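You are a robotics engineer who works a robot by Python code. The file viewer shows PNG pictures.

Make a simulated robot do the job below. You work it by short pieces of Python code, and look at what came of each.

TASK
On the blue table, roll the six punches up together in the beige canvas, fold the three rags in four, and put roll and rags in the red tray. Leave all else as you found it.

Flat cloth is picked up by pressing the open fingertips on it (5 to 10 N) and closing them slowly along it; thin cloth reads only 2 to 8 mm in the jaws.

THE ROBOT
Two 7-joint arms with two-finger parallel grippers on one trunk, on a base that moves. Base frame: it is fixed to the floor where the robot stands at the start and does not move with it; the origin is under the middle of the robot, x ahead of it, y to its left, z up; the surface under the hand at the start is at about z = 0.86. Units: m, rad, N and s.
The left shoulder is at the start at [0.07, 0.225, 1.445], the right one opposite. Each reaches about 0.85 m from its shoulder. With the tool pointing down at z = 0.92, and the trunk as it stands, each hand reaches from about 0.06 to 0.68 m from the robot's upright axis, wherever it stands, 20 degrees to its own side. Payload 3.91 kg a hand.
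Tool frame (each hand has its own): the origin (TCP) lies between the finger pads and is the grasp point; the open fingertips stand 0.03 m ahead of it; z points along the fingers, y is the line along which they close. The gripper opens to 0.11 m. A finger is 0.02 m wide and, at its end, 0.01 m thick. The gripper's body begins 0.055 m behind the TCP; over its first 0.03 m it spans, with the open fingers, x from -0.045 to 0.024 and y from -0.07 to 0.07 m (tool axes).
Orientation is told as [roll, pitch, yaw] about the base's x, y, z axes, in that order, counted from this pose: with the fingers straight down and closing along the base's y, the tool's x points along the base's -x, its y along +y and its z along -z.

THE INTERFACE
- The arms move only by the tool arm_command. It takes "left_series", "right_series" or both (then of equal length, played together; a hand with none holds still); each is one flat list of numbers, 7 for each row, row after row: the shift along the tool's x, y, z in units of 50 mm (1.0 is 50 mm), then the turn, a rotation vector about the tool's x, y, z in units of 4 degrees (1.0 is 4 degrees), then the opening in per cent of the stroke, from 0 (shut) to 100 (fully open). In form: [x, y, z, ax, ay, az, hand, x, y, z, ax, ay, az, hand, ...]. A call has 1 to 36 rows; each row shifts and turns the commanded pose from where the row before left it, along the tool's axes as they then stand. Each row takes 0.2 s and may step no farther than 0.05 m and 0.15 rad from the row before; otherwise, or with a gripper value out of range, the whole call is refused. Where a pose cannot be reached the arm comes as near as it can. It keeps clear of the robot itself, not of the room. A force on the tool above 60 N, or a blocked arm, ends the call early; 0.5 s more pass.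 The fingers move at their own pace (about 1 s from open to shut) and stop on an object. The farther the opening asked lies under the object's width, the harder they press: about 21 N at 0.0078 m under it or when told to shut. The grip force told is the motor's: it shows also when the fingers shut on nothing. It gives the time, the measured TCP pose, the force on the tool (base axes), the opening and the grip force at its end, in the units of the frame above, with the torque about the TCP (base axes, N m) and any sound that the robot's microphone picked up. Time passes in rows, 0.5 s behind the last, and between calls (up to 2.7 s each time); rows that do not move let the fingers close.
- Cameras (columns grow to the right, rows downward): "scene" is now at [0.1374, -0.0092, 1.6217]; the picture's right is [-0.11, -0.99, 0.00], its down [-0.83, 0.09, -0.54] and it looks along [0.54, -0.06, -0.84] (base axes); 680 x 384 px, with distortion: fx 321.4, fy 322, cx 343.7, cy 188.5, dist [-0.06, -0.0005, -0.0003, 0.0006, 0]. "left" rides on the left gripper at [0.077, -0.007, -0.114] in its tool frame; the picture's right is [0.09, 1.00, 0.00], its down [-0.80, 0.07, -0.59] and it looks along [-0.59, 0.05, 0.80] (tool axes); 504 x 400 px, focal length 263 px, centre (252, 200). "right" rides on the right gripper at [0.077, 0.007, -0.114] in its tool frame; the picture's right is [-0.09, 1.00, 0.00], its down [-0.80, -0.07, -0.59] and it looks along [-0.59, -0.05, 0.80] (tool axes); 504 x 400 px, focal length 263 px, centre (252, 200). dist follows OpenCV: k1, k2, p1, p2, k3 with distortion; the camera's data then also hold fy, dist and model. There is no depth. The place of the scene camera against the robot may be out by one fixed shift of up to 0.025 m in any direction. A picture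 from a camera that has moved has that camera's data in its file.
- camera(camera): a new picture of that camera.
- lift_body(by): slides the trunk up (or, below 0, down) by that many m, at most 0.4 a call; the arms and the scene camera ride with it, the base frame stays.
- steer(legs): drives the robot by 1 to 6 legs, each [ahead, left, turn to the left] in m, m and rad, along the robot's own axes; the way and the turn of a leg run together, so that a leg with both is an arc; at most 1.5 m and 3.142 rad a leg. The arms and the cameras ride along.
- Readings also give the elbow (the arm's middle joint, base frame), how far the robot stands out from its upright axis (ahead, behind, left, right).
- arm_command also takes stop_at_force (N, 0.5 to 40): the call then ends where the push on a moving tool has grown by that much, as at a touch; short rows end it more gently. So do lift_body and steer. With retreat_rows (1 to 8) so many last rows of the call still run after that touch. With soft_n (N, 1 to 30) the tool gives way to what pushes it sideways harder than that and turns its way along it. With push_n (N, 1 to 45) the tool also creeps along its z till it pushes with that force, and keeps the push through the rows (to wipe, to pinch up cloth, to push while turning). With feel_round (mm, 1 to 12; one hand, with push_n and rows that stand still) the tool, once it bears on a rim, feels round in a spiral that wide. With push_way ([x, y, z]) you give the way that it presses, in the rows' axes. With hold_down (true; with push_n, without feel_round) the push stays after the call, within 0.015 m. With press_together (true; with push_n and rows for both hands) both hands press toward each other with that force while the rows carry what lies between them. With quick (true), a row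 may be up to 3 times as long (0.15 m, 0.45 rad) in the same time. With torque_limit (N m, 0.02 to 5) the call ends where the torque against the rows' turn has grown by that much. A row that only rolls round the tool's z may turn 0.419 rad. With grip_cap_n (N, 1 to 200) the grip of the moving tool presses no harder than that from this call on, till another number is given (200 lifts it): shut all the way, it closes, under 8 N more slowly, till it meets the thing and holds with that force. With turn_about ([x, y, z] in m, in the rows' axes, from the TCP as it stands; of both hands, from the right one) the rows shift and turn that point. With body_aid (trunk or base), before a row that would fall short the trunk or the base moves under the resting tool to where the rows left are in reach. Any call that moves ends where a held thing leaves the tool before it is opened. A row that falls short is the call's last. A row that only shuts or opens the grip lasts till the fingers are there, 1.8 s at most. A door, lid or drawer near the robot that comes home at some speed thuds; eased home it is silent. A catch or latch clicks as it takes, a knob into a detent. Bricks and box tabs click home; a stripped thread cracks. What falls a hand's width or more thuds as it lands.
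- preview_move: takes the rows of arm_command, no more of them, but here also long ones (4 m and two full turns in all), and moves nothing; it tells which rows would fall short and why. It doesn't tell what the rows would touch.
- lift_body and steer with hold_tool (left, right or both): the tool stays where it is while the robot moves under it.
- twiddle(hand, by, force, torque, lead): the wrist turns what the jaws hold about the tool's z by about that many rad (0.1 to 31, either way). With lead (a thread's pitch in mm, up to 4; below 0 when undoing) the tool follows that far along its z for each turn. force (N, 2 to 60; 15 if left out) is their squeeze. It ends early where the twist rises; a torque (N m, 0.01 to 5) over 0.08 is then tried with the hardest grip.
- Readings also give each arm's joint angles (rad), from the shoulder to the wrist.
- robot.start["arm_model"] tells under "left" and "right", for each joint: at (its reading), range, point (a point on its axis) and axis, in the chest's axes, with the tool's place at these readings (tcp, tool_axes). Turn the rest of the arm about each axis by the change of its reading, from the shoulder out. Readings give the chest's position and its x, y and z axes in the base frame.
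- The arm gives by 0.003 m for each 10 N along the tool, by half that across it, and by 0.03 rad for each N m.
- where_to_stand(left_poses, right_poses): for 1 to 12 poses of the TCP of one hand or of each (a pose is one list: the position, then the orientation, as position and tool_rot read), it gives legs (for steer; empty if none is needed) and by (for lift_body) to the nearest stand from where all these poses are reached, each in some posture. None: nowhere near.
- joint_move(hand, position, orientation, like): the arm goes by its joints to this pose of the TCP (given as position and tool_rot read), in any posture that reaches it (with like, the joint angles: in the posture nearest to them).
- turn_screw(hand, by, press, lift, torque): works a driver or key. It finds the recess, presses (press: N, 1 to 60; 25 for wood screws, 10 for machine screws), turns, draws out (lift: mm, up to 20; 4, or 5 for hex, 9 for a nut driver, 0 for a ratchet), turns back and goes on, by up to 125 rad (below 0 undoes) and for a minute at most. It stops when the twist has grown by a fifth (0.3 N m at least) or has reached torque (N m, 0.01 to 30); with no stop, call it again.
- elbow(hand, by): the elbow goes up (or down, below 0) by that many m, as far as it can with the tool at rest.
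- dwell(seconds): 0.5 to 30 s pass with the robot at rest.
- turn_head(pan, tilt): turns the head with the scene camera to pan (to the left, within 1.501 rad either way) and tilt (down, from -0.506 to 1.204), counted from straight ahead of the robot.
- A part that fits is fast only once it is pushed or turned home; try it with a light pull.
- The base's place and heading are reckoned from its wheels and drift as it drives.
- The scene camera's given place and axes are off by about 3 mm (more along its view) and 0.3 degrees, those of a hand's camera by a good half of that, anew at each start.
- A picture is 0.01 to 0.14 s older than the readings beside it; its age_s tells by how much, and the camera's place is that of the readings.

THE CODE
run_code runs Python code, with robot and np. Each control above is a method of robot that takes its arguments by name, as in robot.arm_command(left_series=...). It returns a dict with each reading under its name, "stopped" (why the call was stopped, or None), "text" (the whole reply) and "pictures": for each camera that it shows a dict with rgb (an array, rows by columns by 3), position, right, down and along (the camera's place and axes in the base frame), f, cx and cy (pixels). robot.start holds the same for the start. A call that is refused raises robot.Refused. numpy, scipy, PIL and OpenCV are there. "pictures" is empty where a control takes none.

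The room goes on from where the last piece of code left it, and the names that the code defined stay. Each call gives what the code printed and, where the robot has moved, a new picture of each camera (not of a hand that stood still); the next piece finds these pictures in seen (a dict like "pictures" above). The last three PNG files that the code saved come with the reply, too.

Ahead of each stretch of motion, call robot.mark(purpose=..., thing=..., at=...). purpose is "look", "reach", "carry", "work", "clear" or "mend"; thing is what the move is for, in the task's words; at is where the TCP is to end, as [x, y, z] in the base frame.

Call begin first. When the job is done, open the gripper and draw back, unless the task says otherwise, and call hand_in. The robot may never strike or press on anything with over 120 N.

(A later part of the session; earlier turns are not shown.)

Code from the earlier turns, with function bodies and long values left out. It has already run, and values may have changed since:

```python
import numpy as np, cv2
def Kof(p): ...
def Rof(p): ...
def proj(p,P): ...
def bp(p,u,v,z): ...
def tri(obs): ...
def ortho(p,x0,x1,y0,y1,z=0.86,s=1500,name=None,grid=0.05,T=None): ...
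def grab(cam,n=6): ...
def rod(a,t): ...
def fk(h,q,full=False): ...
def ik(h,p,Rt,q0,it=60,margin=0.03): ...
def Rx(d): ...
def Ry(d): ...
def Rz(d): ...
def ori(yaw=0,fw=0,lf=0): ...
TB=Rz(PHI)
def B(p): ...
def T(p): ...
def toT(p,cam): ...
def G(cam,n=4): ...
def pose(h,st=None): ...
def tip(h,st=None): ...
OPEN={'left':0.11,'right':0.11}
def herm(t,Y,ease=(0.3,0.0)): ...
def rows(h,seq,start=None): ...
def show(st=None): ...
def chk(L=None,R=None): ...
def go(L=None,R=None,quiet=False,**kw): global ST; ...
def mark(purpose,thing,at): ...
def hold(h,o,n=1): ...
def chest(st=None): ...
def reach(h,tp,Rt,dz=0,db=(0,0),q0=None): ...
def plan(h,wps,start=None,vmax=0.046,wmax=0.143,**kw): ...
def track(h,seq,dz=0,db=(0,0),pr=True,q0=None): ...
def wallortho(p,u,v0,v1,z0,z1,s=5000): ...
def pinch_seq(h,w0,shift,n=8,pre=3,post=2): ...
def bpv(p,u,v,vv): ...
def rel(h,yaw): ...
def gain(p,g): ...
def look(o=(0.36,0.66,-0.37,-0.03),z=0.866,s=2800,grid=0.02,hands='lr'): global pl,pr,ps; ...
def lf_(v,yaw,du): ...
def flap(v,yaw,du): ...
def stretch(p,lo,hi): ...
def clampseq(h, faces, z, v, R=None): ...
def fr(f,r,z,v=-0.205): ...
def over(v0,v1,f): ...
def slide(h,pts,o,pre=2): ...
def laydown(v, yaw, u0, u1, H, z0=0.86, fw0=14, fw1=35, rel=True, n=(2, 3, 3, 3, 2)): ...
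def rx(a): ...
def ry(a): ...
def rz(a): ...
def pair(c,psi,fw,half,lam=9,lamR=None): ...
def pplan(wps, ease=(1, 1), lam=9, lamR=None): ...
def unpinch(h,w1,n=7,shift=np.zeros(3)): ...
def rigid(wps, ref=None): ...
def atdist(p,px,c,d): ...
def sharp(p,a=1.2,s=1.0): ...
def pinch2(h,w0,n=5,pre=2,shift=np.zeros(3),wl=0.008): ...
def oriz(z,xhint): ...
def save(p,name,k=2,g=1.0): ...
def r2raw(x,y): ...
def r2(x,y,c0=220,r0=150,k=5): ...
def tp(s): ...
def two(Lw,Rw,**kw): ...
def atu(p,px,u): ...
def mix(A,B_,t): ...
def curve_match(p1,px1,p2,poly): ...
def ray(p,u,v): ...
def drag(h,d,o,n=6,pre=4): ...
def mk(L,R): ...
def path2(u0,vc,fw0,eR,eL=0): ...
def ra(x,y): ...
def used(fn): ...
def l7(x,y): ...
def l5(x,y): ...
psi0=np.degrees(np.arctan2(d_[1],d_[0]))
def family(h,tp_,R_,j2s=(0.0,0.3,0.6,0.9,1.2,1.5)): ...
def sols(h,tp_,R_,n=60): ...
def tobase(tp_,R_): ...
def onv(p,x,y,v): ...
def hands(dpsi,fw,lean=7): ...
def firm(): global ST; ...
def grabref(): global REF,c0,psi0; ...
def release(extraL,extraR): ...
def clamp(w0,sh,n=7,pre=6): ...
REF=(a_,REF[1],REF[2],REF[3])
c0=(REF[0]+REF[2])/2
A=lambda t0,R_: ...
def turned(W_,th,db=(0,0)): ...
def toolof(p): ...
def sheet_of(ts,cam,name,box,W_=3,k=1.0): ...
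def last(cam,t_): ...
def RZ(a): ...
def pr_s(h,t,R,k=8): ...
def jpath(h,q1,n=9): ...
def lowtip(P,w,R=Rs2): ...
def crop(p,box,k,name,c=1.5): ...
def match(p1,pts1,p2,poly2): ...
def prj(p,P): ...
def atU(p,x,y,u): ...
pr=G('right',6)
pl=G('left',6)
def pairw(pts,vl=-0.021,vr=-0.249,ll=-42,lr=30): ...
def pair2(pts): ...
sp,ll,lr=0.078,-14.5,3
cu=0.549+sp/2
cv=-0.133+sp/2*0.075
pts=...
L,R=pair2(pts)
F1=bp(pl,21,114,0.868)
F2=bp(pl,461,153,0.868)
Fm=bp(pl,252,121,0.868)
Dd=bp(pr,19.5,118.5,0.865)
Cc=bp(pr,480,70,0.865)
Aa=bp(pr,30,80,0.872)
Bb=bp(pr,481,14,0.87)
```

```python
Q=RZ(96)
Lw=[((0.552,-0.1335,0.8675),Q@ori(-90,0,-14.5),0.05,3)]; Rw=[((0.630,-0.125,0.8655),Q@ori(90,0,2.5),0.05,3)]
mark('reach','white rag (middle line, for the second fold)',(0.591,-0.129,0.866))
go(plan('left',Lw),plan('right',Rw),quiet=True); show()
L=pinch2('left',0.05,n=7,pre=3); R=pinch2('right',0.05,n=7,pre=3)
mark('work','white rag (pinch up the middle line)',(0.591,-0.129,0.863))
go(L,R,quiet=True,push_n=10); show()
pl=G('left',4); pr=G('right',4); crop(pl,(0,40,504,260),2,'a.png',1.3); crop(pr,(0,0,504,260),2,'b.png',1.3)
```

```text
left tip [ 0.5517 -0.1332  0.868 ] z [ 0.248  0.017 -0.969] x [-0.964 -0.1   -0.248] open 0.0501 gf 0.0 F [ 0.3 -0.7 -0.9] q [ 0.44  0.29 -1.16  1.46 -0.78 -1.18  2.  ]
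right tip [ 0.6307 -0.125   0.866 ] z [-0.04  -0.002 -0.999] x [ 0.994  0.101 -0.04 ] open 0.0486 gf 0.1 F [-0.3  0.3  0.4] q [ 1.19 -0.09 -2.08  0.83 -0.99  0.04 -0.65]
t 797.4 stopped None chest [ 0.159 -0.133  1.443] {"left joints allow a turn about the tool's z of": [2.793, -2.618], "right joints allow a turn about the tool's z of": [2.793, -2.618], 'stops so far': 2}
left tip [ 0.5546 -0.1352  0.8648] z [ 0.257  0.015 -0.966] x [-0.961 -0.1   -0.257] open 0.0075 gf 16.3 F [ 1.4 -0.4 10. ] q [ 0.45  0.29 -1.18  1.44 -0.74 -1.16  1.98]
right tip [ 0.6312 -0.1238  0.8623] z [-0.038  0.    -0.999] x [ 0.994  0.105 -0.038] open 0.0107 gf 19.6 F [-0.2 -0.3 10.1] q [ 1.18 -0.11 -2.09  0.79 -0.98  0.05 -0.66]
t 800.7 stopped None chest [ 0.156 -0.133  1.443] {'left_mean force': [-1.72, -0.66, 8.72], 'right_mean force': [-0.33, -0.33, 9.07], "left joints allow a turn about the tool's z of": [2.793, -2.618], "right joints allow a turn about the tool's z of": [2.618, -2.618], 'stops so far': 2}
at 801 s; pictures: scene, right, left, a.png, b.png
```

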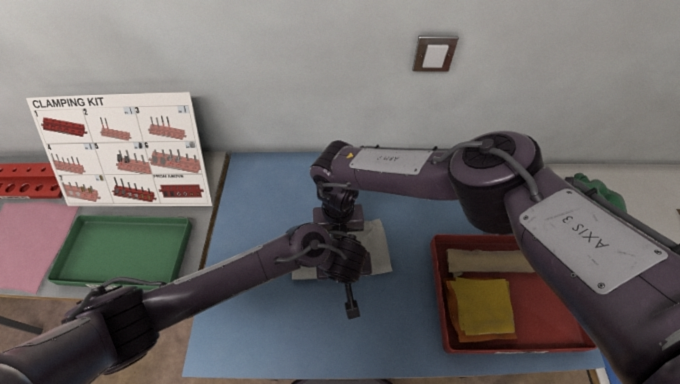

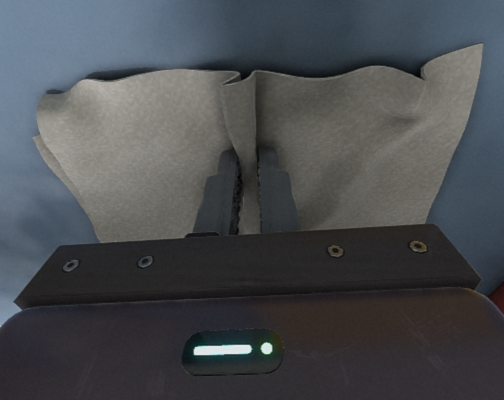

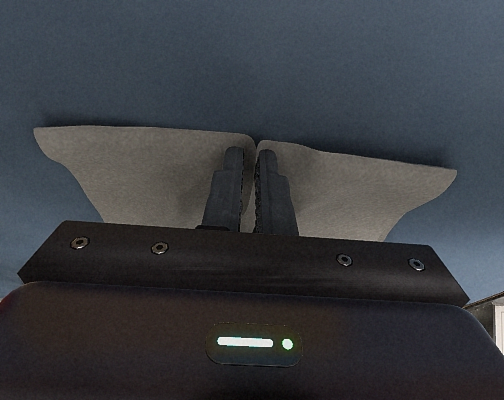

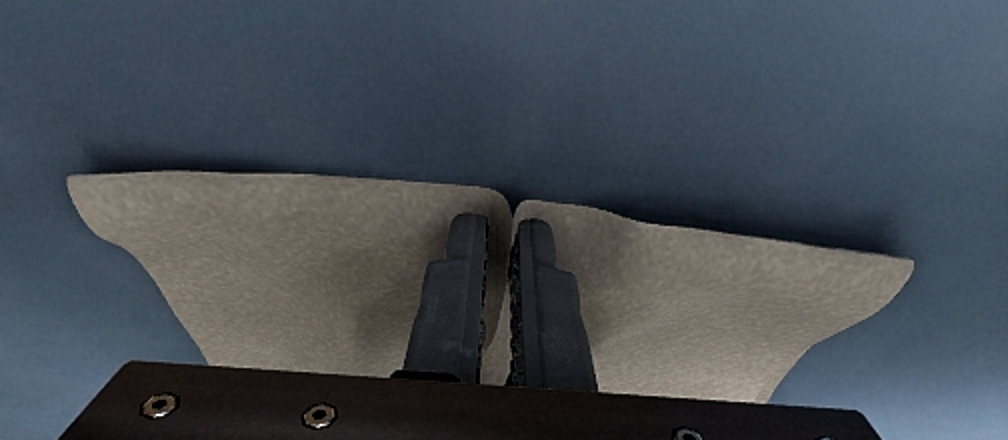

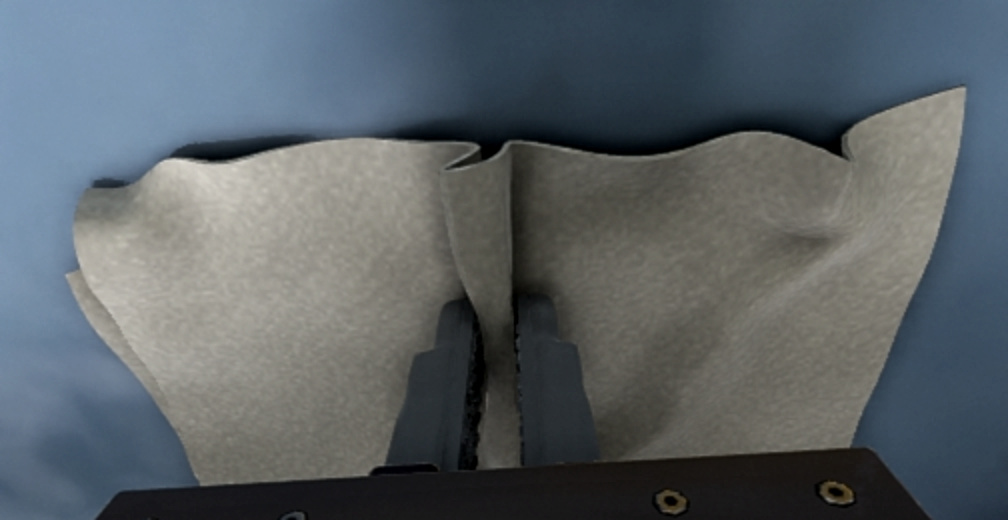

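```python
s_=[0,0,0,0,0,0,3.0, 0,0,-0.04,0,0,0,0, 0,0,0,0,0,0,0, 0,0,0,0,0,0,0]
ST=robot.arm_command(left_series=s_,right_series=s_); OPEN['left']=OPEN['right']=0.0; show()
pl=G('left',4); pr=G('right',4); crop(pl,(170,90,330,240),6,'a.png',1.3); crop(pr,(170,50,330,240),6,'b.png',1.3)
```

```text
left tip [ 0.5548 -0.1348  0.8656] z [ 0.261  0.018 -0.965] x [-0.96  -0.101 -0.262] open 0.0038 gf 21.2 F [1.3 0.5 6.9] q [ 0.45  0.29 -1.19  1.45 -0.74 -1.16  1.98]
right tip [ 0.631  -0.1242  0.8623] z [-0.035  0.    -0.999] x [ 0.994  0.105 -0.035] open 0.0105 gf 19.5 F [ 0.4 -0.3  6.6] q [ 1.18 -0.1  -2.09  0.81 -0.98  0.04 -0.66]
t 803.0 stopped None chest [ 0.157 -0.133  1.444] {'left_mean force': [1.57, 0.8, 6.0], 'right_mean force': [0.58, 0.03, 5.65], "left joints allow a turn about the tool's z of": [2.793, -2.618], "right joints allow a turn about the tool's z of": [2.793, -2.618], 'stops so far': 2}
at 803 s; pictures: scene, left, a.png, b.png
```

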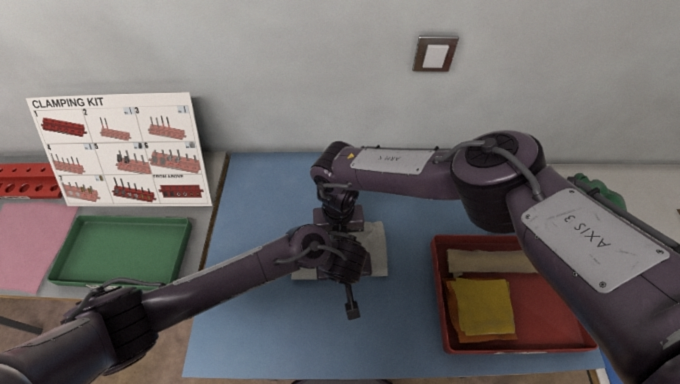

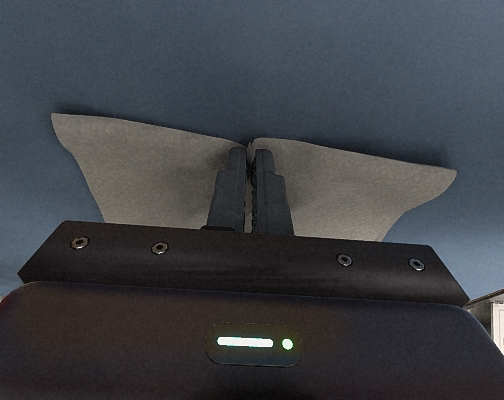

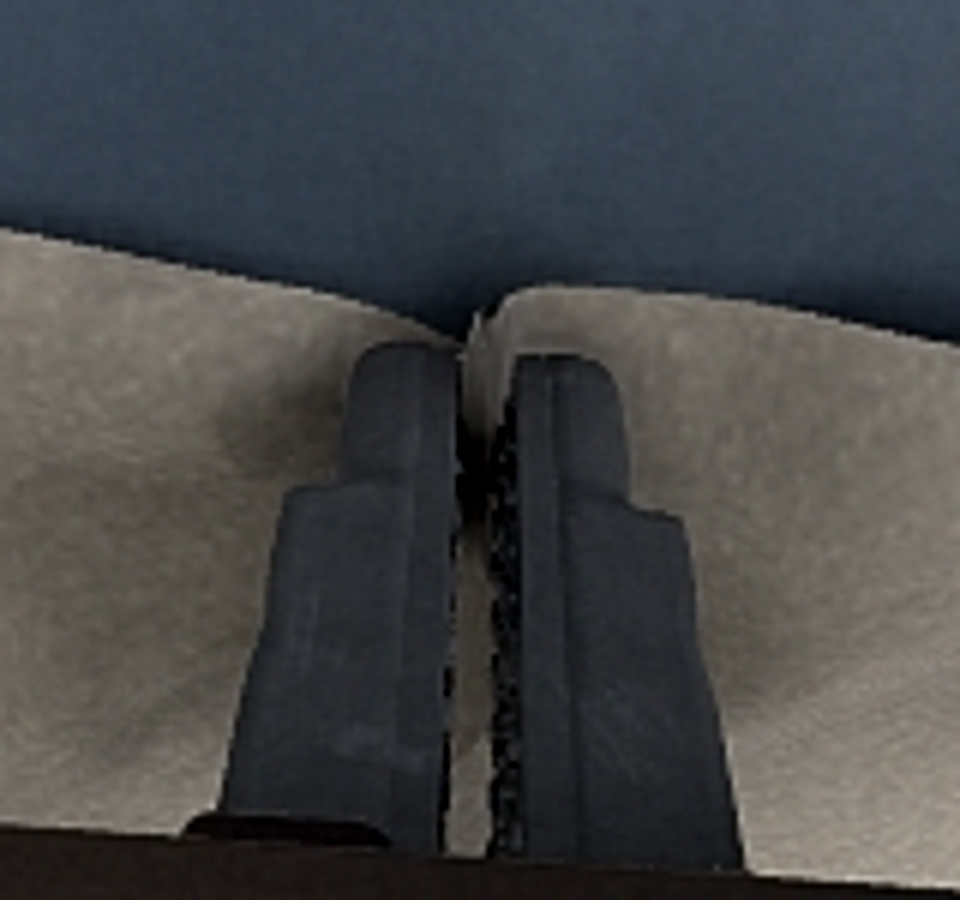

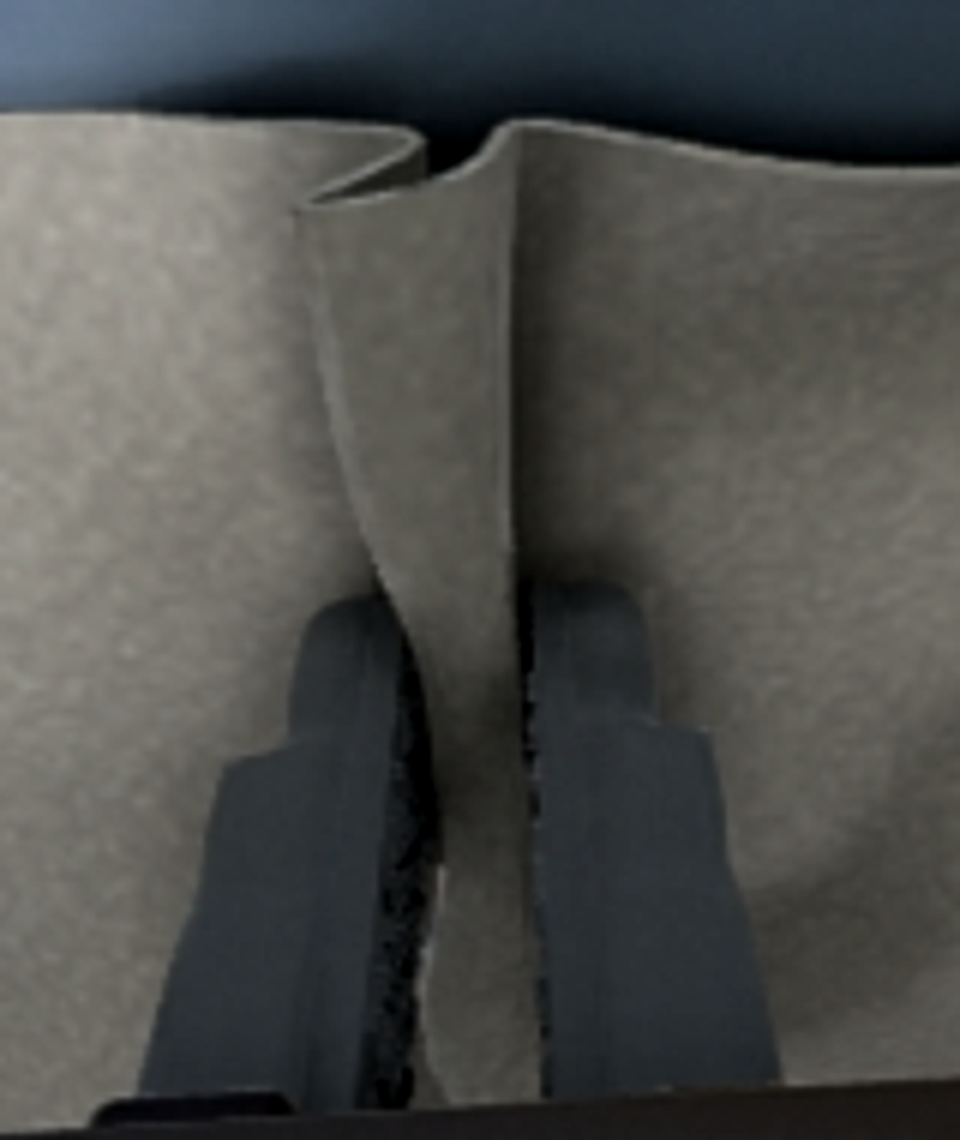

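```python
sr=[0,0,-0.05,0,0,0,3.0, 0,0,-0.03,0,0,0,0, 0,0,0,0,0,0,0, 0,0,0,0,0,0,0]
sl=[0,0,-0.05,0,0,0,0, 0,0,-0.03,0,0,0,0, 0,0,0,0,0,0,0, 0,0,0,0,0,0,0]
ST=robot.arm_command(left_series=sl,right_series=sr); OPEN['left']=OPEN['right']=0.0; show()
pl=G('left',4); pr=G('right',4); crop(pl,(0,40,504,260),2,'a.png',1.3); crop(pr,(0,0,504,260),2,'b.png',1.3)
```

```text
left tip [ 0.5526 -0.1335  0.8662] z [ 0.256  0.02  -0.966] x [-0.961 -0.1   -0.257] open 0.0038 gf 21.2 F [ 1.9 -2.   0.3] q [ 0.44  0.3  -1.18  1.46 -0.75 -1.17  1.98]
right tip [ 0.6308 -0.1249  0.8638] z [-0.038  0.    -0.999] x [ 0.994  0.105 -0.038] open 0.0104 gf 19.3 F [-0.9 -0.3  0.4] q [ 1.18 -0.1  -2.08  0.82 -0.99  0.04 -0.65]
t 803.9 stopped None chest [ 0.159 -0.133  1.443] {'left_mean force': [2.53, -1.07, 0.87], 'right_mean force': [-0.45, -0.5, 0.39], "left joints allow a turn about the tool's z of": [2.793, -2.618], "right joints allow a turn about the tool's z of": [2.793, -2.618], 'stops so far': 2}
at 804 s; pictures: scene, a.png, b.png
```

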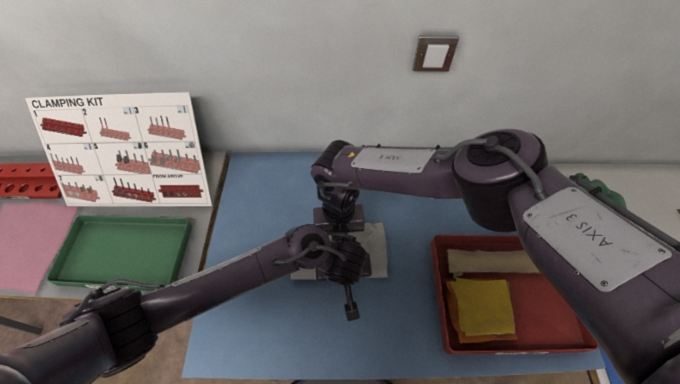

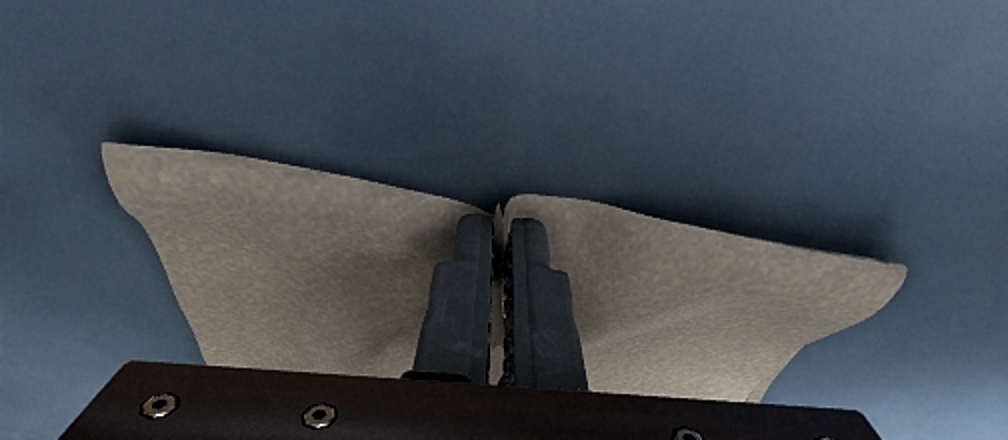

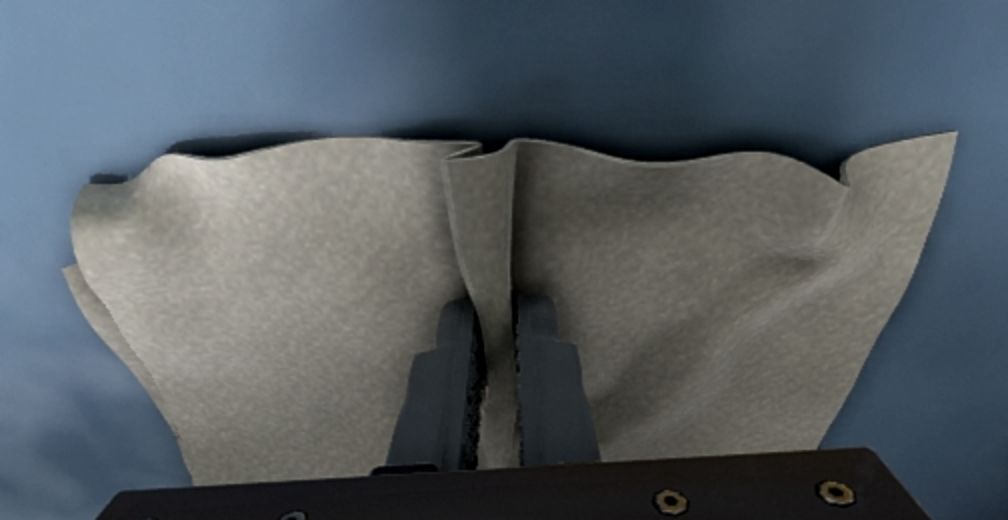

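```python
grabref(); print(np.round(c0,4),psi0)
Lw,Rw=rigid([(c0+[0,0,0.032],0,0,0,0,6,0,0)],REF)
L=plan('left',Lw); R=plan('right',Rw)
print(np.round(Lw[0][0],3),np.round(Rw[0][0],3),np.round(Lw[0][1][:,2],2),np.round(Rw[0][1][:,2],2),Lw[0][2:],len(L))
```

```text
[ 0.5917 -0.1292  0.865 ] -173.7 0.0788
[ 0.5917 -0.1292  0.865 ] -173.68964576091685
[ 0.553 -0.134  0.898] [ 0.631 -0.125  0.896] [ 0.26  0.02 -0.97] [-0.04  0.   -1.  ] (0, 6) 6
at 804 s; pictures: none, as the robot has not moved
```

```python
mark('work','white rag (second fold: lift the middle line)',c0+[0,0,0.032])
go(L,R,quiet=True); show()
pl=G('left',4); pr=G('right',4); crop(pl,(0,40,504,260),2,'a.png',1.3); crop(pr,(0,0,504,260),2,'b.png',1.3)
```

```text
left tip [ 0.5527 -0.1333  0.8974] z [ 0.255  0.019 -0.967] x [-0.962 -0.1   -0.255] open 0.0038 gf 21.3 F [ 0.8 -1.8 -1.7] q [ 0.38  0.28 -1.04  1.54 -0.88 -1.27  2.  ]
right tip [ 0.6307 -0.1249  0.8961] z [-0.038  0.    -0.999] x [ 0.994  0.105 -0.038] open 0.0104 gf 18.9 F [-0.3  0.2 -0.5] q [ 1.25 -0.04 -2.04  0.96 -1.04  0.01 -0.61]
t 805.5 stopped None chest [ 0.159 -0.133  1.443] {"left joints allow a turn about the tool's z of": [2.793, -2.618], "right joints allow a turn about the tool's z of": [2.793, -2.793], 'stops so far': 2}
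at 806 s; pictures: scene, right, left, a.png, b.png
```

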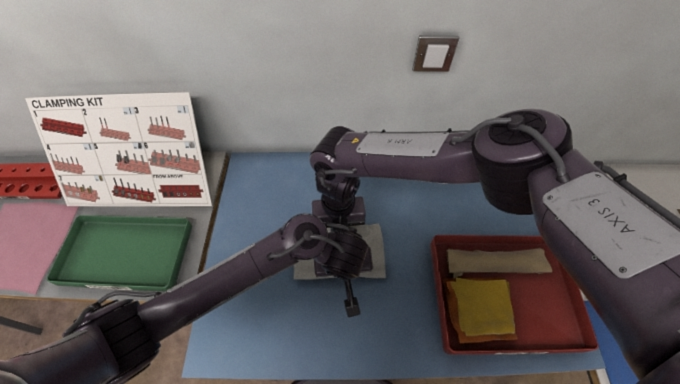

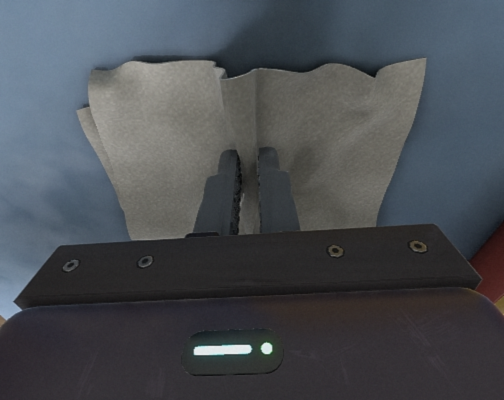

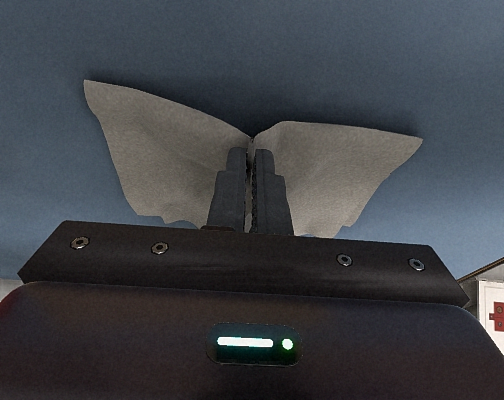

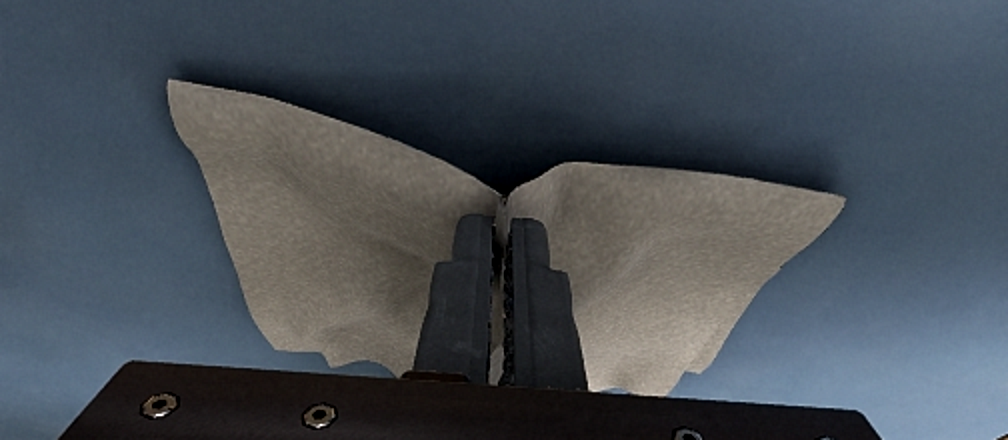

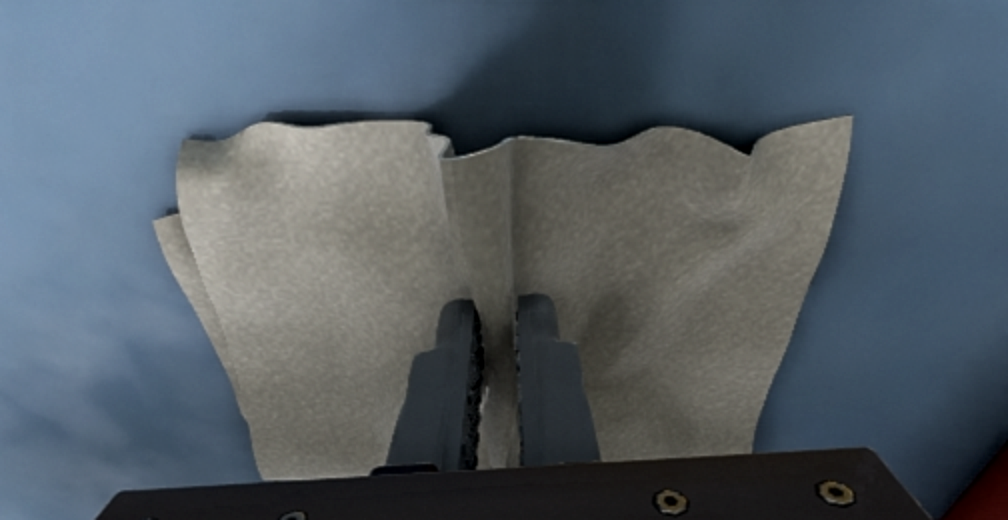

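```python
old=dict(pr); old['position']=np.array(pr['position'])-np.array([0,0,0.0323])
print('D before',np.round(bp(old,31.5,134,0.865),4),'now',np.round(bp(pr,77,109.5,0.865),4))
print('A before',np.round(bp(old,45,92,0.87),4),'now',np.round(bp(pr,91,70,0.87),4))
print('B before',np.round(bp(old,479,65.5,0.868),4),'now',np.round(bp(pr,426.5,58,0.868),4))
print('F1',np.round(bp(pl,84,80,0.866),4),'F2',np.round(bp(pl,423,139,0.866),4))
crop(pr,(180,40,300,140),9,'a.png',1.0)
ps=G('scene',8); crop(ps,(280,205,400,295),9,'b.png',1.4)
```

```text
D before [0.6478 0.0017 0.865 ] now [ 0.6505 -0.0084  0.865 ]
A before [ 0.6728 -0.0207  0.87  ] now [ 0.6758 -0.0292  0.87  ]
B before [ 0.6879 -0.2312  0.868 ] now [ 0.6851 -0.2241  0.868 ]
F1 [ 0.5386 -0.2399  0.866 ] F2 [ 0.5361 -0.0159  0.866 ]
at 806 s; pictures: a.png, b.png
```

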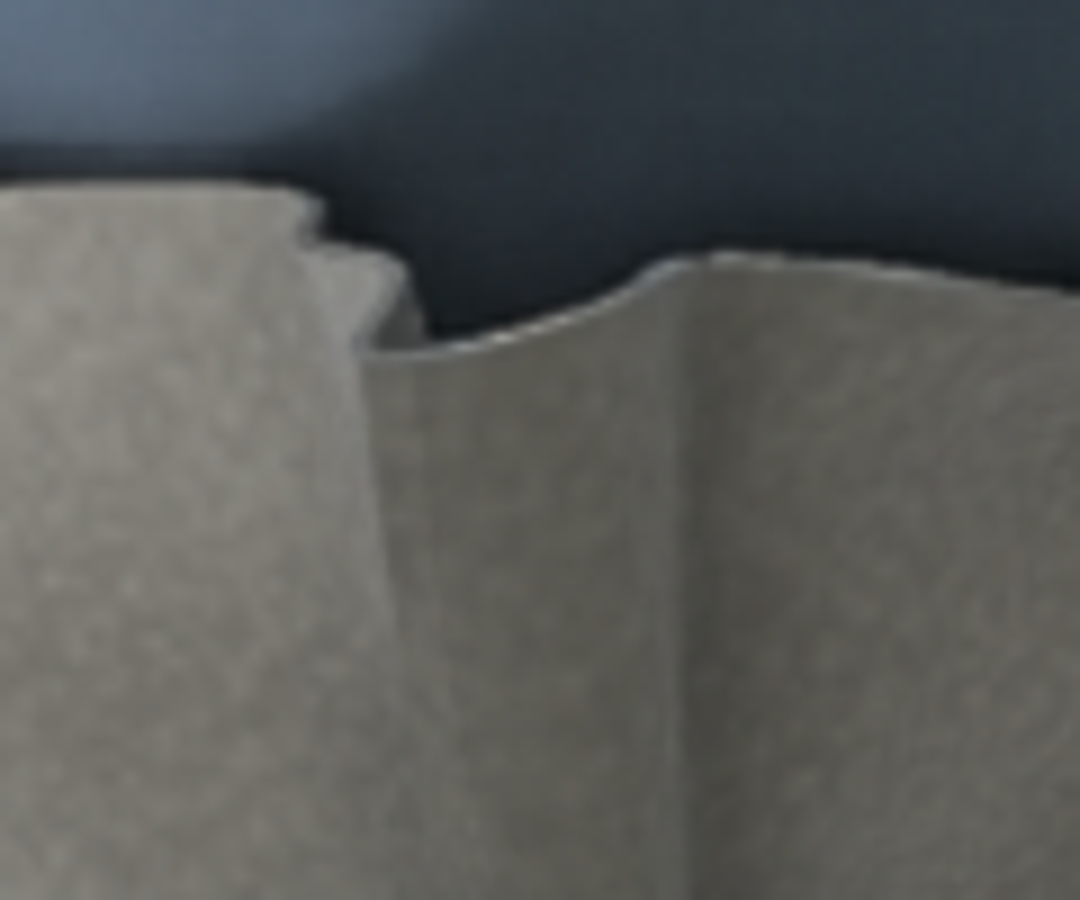

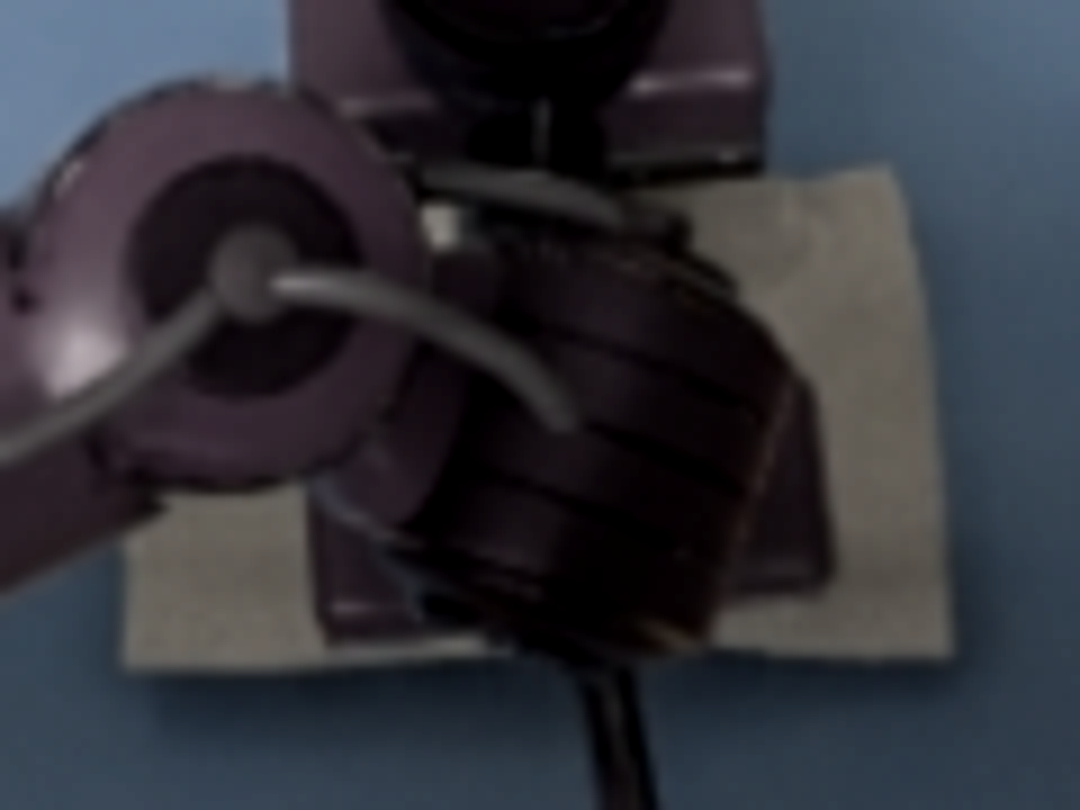

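```python
sp=0.0785
pts=[(0.592,-0.129,0.94,96,0,-14.5,2.5,sp,0,4),(0.596,-0.132,0.985,92,0,-14.5,2.5,sp,0,4),(0.615,-0.165,1.02,60,5,-14.5,2.5,sp,0,6),(0.655,-0.225,1.04,15.5,15,-14.5,2.5,sp,0,9)]
L,R=pair2(pts); t=chk(L,R)['text']; print(len(L),len(R),'short' in t)
print(np.round(np.array(track('left',L,pr=False))[[3,7,13,-1]],2)); print(np.round(np.array(track('right',R,pr=False))[[3,7,13,-1]],2))
print(ST['stands out'],ST['robot x, y, heading'])
```

```text
left 23 rows; max step 0.012 m 0.110 rad
right 23 rows; max step 0.013 m 0.116 rad
every row is in reach
23 23 False
[[ 0.26  0.18 -0.79  1.62 -1.12 -1.45  2.01  0.04]
 [ 0.1   0.03 -0.55  1.74 -1.12 -1.64  1.7   0.29]
 [ 0.09  0.07 -0.66  1.85 -0.24 -1.64  0.4   0.3 ]
 [ 0.23 -0.08 -0.53  1.66 -0.58 -1.52 -0.14  0.18]]
[[ 1.34  0.01 -1.99  1.08 -1.12  0.02 -0.56  0.13]
 [ 1.41  0.07 -1.92  1.19 -1.2   0.02 -0.46  0.09]
 [ 1.41  0.37 -1.77  1.43 -1.2  -0.07  0.    0.22]
 [ 1.34  0.71 -1.66  1.72 -1.12 -0.34  0.66  0.17]]
[0.59, 0.26, 0.37, 0.29] [0.1937, -0.0704, 0.352]
at 806 s; pictures: scene
```

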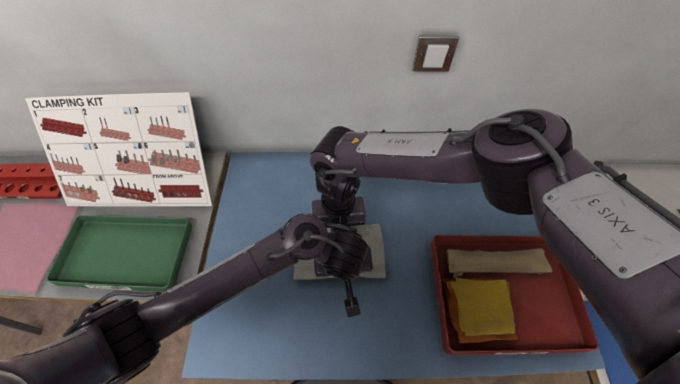

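```python
Rl=RZ(96)@ori(-90,0,-14.5)
S=pr_s('left',tip('left'),Rl,14); print(np.round(ST['left_elbow'],3), np.round(TB.T@np.array(ST['left_elbow']),3))
for row in S[np.argsort(S[:,2])][[-1,len(S)*5//6,len(S)*2//3]]:
    tr=np.array(track('left',L,pr=False,q0=row[3:10])); print(np.round(row[:3],2),np.round(tr[:,5].min(),2),np.round(tr[:,7].max(),2),np.round(tr[-1],2))
```

```text
[[ 0.24  0.08  1.14  0.01  0.02 -0.87  1.54  0.81 -1.31  0.17]
 [ 0.25  0.11  1.14  0.05  0.12 -0.91  1.58  0.5  -1.36  0.52]
 [ 0.26  0.13  1.15  0.09  0.19 -0.91  1.61  0.16 -1.38  0.87]
 [ 0.22  0.02  1.15 -0.08 -0.19 -0.7   1.49  1.08 -1.14 -0.29]
 [ 0.28  0.14  1.15  0.14  0.22 -0.91  1.61 -0.15 -1.38  1.18]
 [ 0.29  0.15  1.15  0.18  0.24 -0.91  1.6  -0.36 -1.37  1.38]
 [ 0.21  0.    1.16 -0.11 -0.26 -0.63  1.48  1.11 -1.07 -0.4 ]
 [ 0.31  0.15  1.16  0.27  0.25 -0.94  1.56 -0.66 -1.34  1.71]
 [ 0.2  -0.02  1.17 -0.15 -0.35 -0.55  1.48  1.13 -0.99 -0.51]
 [ 0.2  -0.02  1.17 -0.15 -0.36 -0.54  1.48  1.13 -0.98 -0.52]
 [ 0.33  0.15  1.17  0.33  0.26 -0.99  1.54 -0.81 -1.3   1.89]
 [ 0.36  0.16  1.18  0.45  0.27 -1.09  1.51 -0.99 -1.23  2.15]
 [ 0.49  0.12  1.31  1.14  0.17 -1.96  1.5  -1.03 -0.64  2.97]
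 [ 0.52  0.05  1.39  1.45 -0.08 -2.39  1.54 -0.81 -0.35 -2.97]]
[0.266 0.265 1.175] [0.341 0.157 1.175]
[0.52 0.05 1.39] -1.07 202.38 [  1.73  -0.37  -2.54   2.05  -1.28  -1.07  -2.97 202.38]
[0.36 0.16 1.18] -1.64 0.3 [ 0.23 -0.08 -0.53  1.66 -0.58 -1.52 -0.14  0.18]
[ 0.2  -0.02  1.17] -1.6 29.43 [ 0.26 -0.2  -0.76  1.56  1.17 -1.49 -1.66  0.19]
at 806 s; pictures: none, as the robot has not moved
```

```python
for q0 in ([0.7,0.26,-1.37,1.48,-1.12,-1.03,2.5],[0.9,0.23,-1.62,1.48,-1.12,-0.85,2.7]):
    tr=np.array(track('left',L,pr=False,q0=np.array(q0))); print(np.round(tr[:,5].min(),2),np.round(tr[:,7].max(),2),np.round(tr[[0,7,13,-1]],2))
    r=fk('left',tr[0,:7],full=True); print([np.shape(x) for x in r])
```

```text
-1.08 0.29 [[ 0.69  0.29 -1.36  1.5  -1.15 -1.04  2.53  0.23]
 [ 1.03  0.28 -1.55  1.68 -1.44 -0.78  2.95  0.01]
 [ 1.17  0.29 -1.58  1.71 -1.38 -0.65  2.41  0.27]
 [ 1.31  0.24 -1.66  1.57 -1.14 -0.52  1.52  0.2 ]]
[(3,), (3, 3), (7, 3), (7, 3)]
-0.87 0.29 [[ 0.9   0.27 -1.62  1.51 -1.14 -0.87  2.74  0.28]
 [ 1.03  0.28 -1.55  1.68 -1.44 -0.78  2.95  0.01]
 [ 1.17  0.29 -1.58  1.71 -1.38 -0.65  2.41  0.27]
 [ 1.31  0.24 -1.66  1.57 -1.14 -0.52  1.52  0.2 ]]
[(3,), (3, 3), (7, 3), (7, 3)]
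at 806 s; pictures: none, as the robot has not moved
```

```python
pts=[(0.597,-0.129,0.935,94,0,-14.5,2.5,sp,0,4),(0.61,-0.13,0.98,82,1,-14.5,2.5,sp,0,4),(0.635,-0.16,1.02,52,6,-14.5,2.5,sp,0,6),(0.66,-0.225,1.04,15.5,15,-14.5,2.5,sp,0,8)]
L,R=pair2(pts)
for q0 in (None,[0.5,0.28,-1.14,1.5,-1.03,-1.2,2.22],[0.6,0.27,-1.25,1.49,-1.09,-1.12,2.38],[0.7,0.26,-1.37,1.48,-1.12,-1.03,2.5]):
    tr=np.array(track('left',L,pr=False,q0=None if q0 is None else np.array(q0))); print('J6min',np.round(tr[:,5].min(),2),'J7max',np.round(tr[:,6].max(),2),'J5',np.round(tr[:,4].min(),2),np.round(tr[:,7].max(),2),np.round(tr[-1],2),'elbow z',np.round(fk('left',tr[0,:7],full=True)[2][3],3))
print(np.round(fk('left',np.array(ST['left_joint angles']),full=True)[2][3],3))
print(robot.start['arm_model']['left'].keys() if isinstance(robot.start['arm_model']['left'],dict) else type(robot.start['arm_model']['left']))
```

```text
J6min -1.64 J7max 2.0 J5 -1.44 5.87 [ 0.47 -0.04 -0.56  1.48 -1.4  -1.38  0.72  0.02] elbow z [ 0.183  0.288 -0.27 ]
J6min -1.64 J7max 2.32 J5 -1.44 5.87 [ 0.47 -0.04 -0.56  1.48 -1.4  -1.38  0.72  0.02] elbow z [ 0.212  0.291 -0.254]
J6min -1.16 J7max 2.62 J5 -1.44 0.29 [ 1.16  0.25 -1.47  1.53 -1.22 -0.63  1.4   0.17] elbow z [ 0.236  0.292 -0.239]
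J6min -1.05 J7max 2.62 J5 -1.44 0.29 [ 1.16  0.25 -1.47  1.53 -1.22 -0.63  1.4   0.17] elbow z [ 0.257  0.292 -0.222]
[ 0.184  0.292 -0.268]
dict_keys(['at', 'range', 'point', 'axis', 'slides', 'tcp', 'tool_axes'])
at 806 s; pictures: none, as the robot has not moved
```

```python
mark('work','white rag (second fold: lift the middle line)',tip('left'))
ST=robot.elbow(hand='left',by=0.05); show()
L,R=pair2(pts); t=chk(L,R)['text']; print(len(L),len(R),'short' in t)
tr=np.array(track('left',L,pr=False)); print('J6min',np.round(tr[:,5].min(),2),'J7max',np.round(tr[:,6].max(),2),np.round(tr[-1],2))
```

```text
left tip [ 0.553  -0.1335  0.8973] z [ 0.256  0.022 -0.966] x [-0.961 -0.1   -0.257] open 0.0038 gf 20.7 F [-0.6 -0.7 -2.9] q [ 0.72  0.29 -1.42  1.5  -1.11 -1.02  2.54]
right tip [ 0.6309 -0.1248  0.8956] z [-0.038  0.    -0.999] x [ 0.994  0.105 -0.038] open 0.0104 gf 19.5 F [0.  0.1 0. ] q [ 1.25 -0.04 -2.04  0.96 -1.04  0.01 -0.61]
t 806.6 stopped None chest [ 0.159 -0.134  1.443] {'stops so far': 2}
left 22 rows; max step 0.013 m 0.092 rad
right 22 rows; max step 0.013 m 0.097 rad
every row is in reach
22 22 False
J6min -1.02 J7max 2.65 [ 1.16  0.25 -1.48  1.53 -1.22 -0.63  1.4   0.17]
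at 807 s; pictures: scene
```

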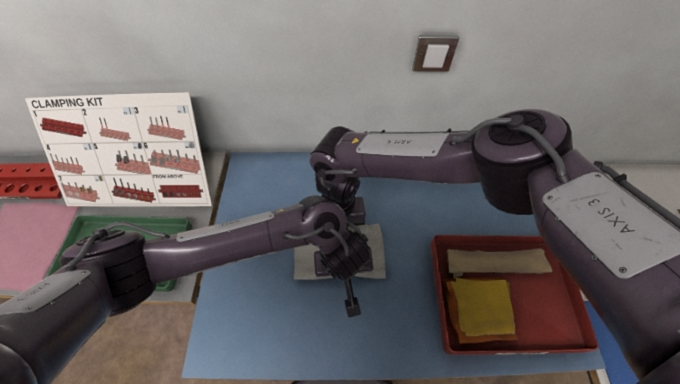

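```python
mark('work','white rag (second fold: lift the middle line)',(0.66,-0.225,1.04))
go(L,R,quiet=True); show()
ps=G('scene',6); pl=G('left',4); pr=G('right',4)
crop(ps,(320,160,460,280),8,'a.png',1.4); crop(pl,(100,0,400,250),4,'b.png',1.3); crop(pr,(100,0,400,250),4,'c.png',1.3)
```

```text
left tip [ 0.6499 -0.1868  1.0398] z [ 0.309 -0.167 -0.936] x [-0.26   0.932 -0.252] open 0.0036 gf 20.9 F [-0.  -2.7 -1. ] q [ 1.35  0.24 -1.71  1.58 -1.1  -0.47  1.54]
right tip [ 0.6705 -0.2628  1.0403] z [ 0.236  0.11  -0.965] x [ 0.265 -0.963 -0.045] open 0.0026 gf 2.7 F [2.  1.6 0.1] q [ 1.34  0.71 -1.64  1.72 -1.13 -0.35  0.66]
t 812.0 stopped None chest [ 0.16  -0.135  1.443] {"left joints allow a turn about the tool's z of": [2.793, -2.618], "right joints allow a turn about the tool's z of": [2.443, -2.967], 'stops so far': 2}
at 812 s; pictures: scene, right, left, a.png, b.png, c.png
```

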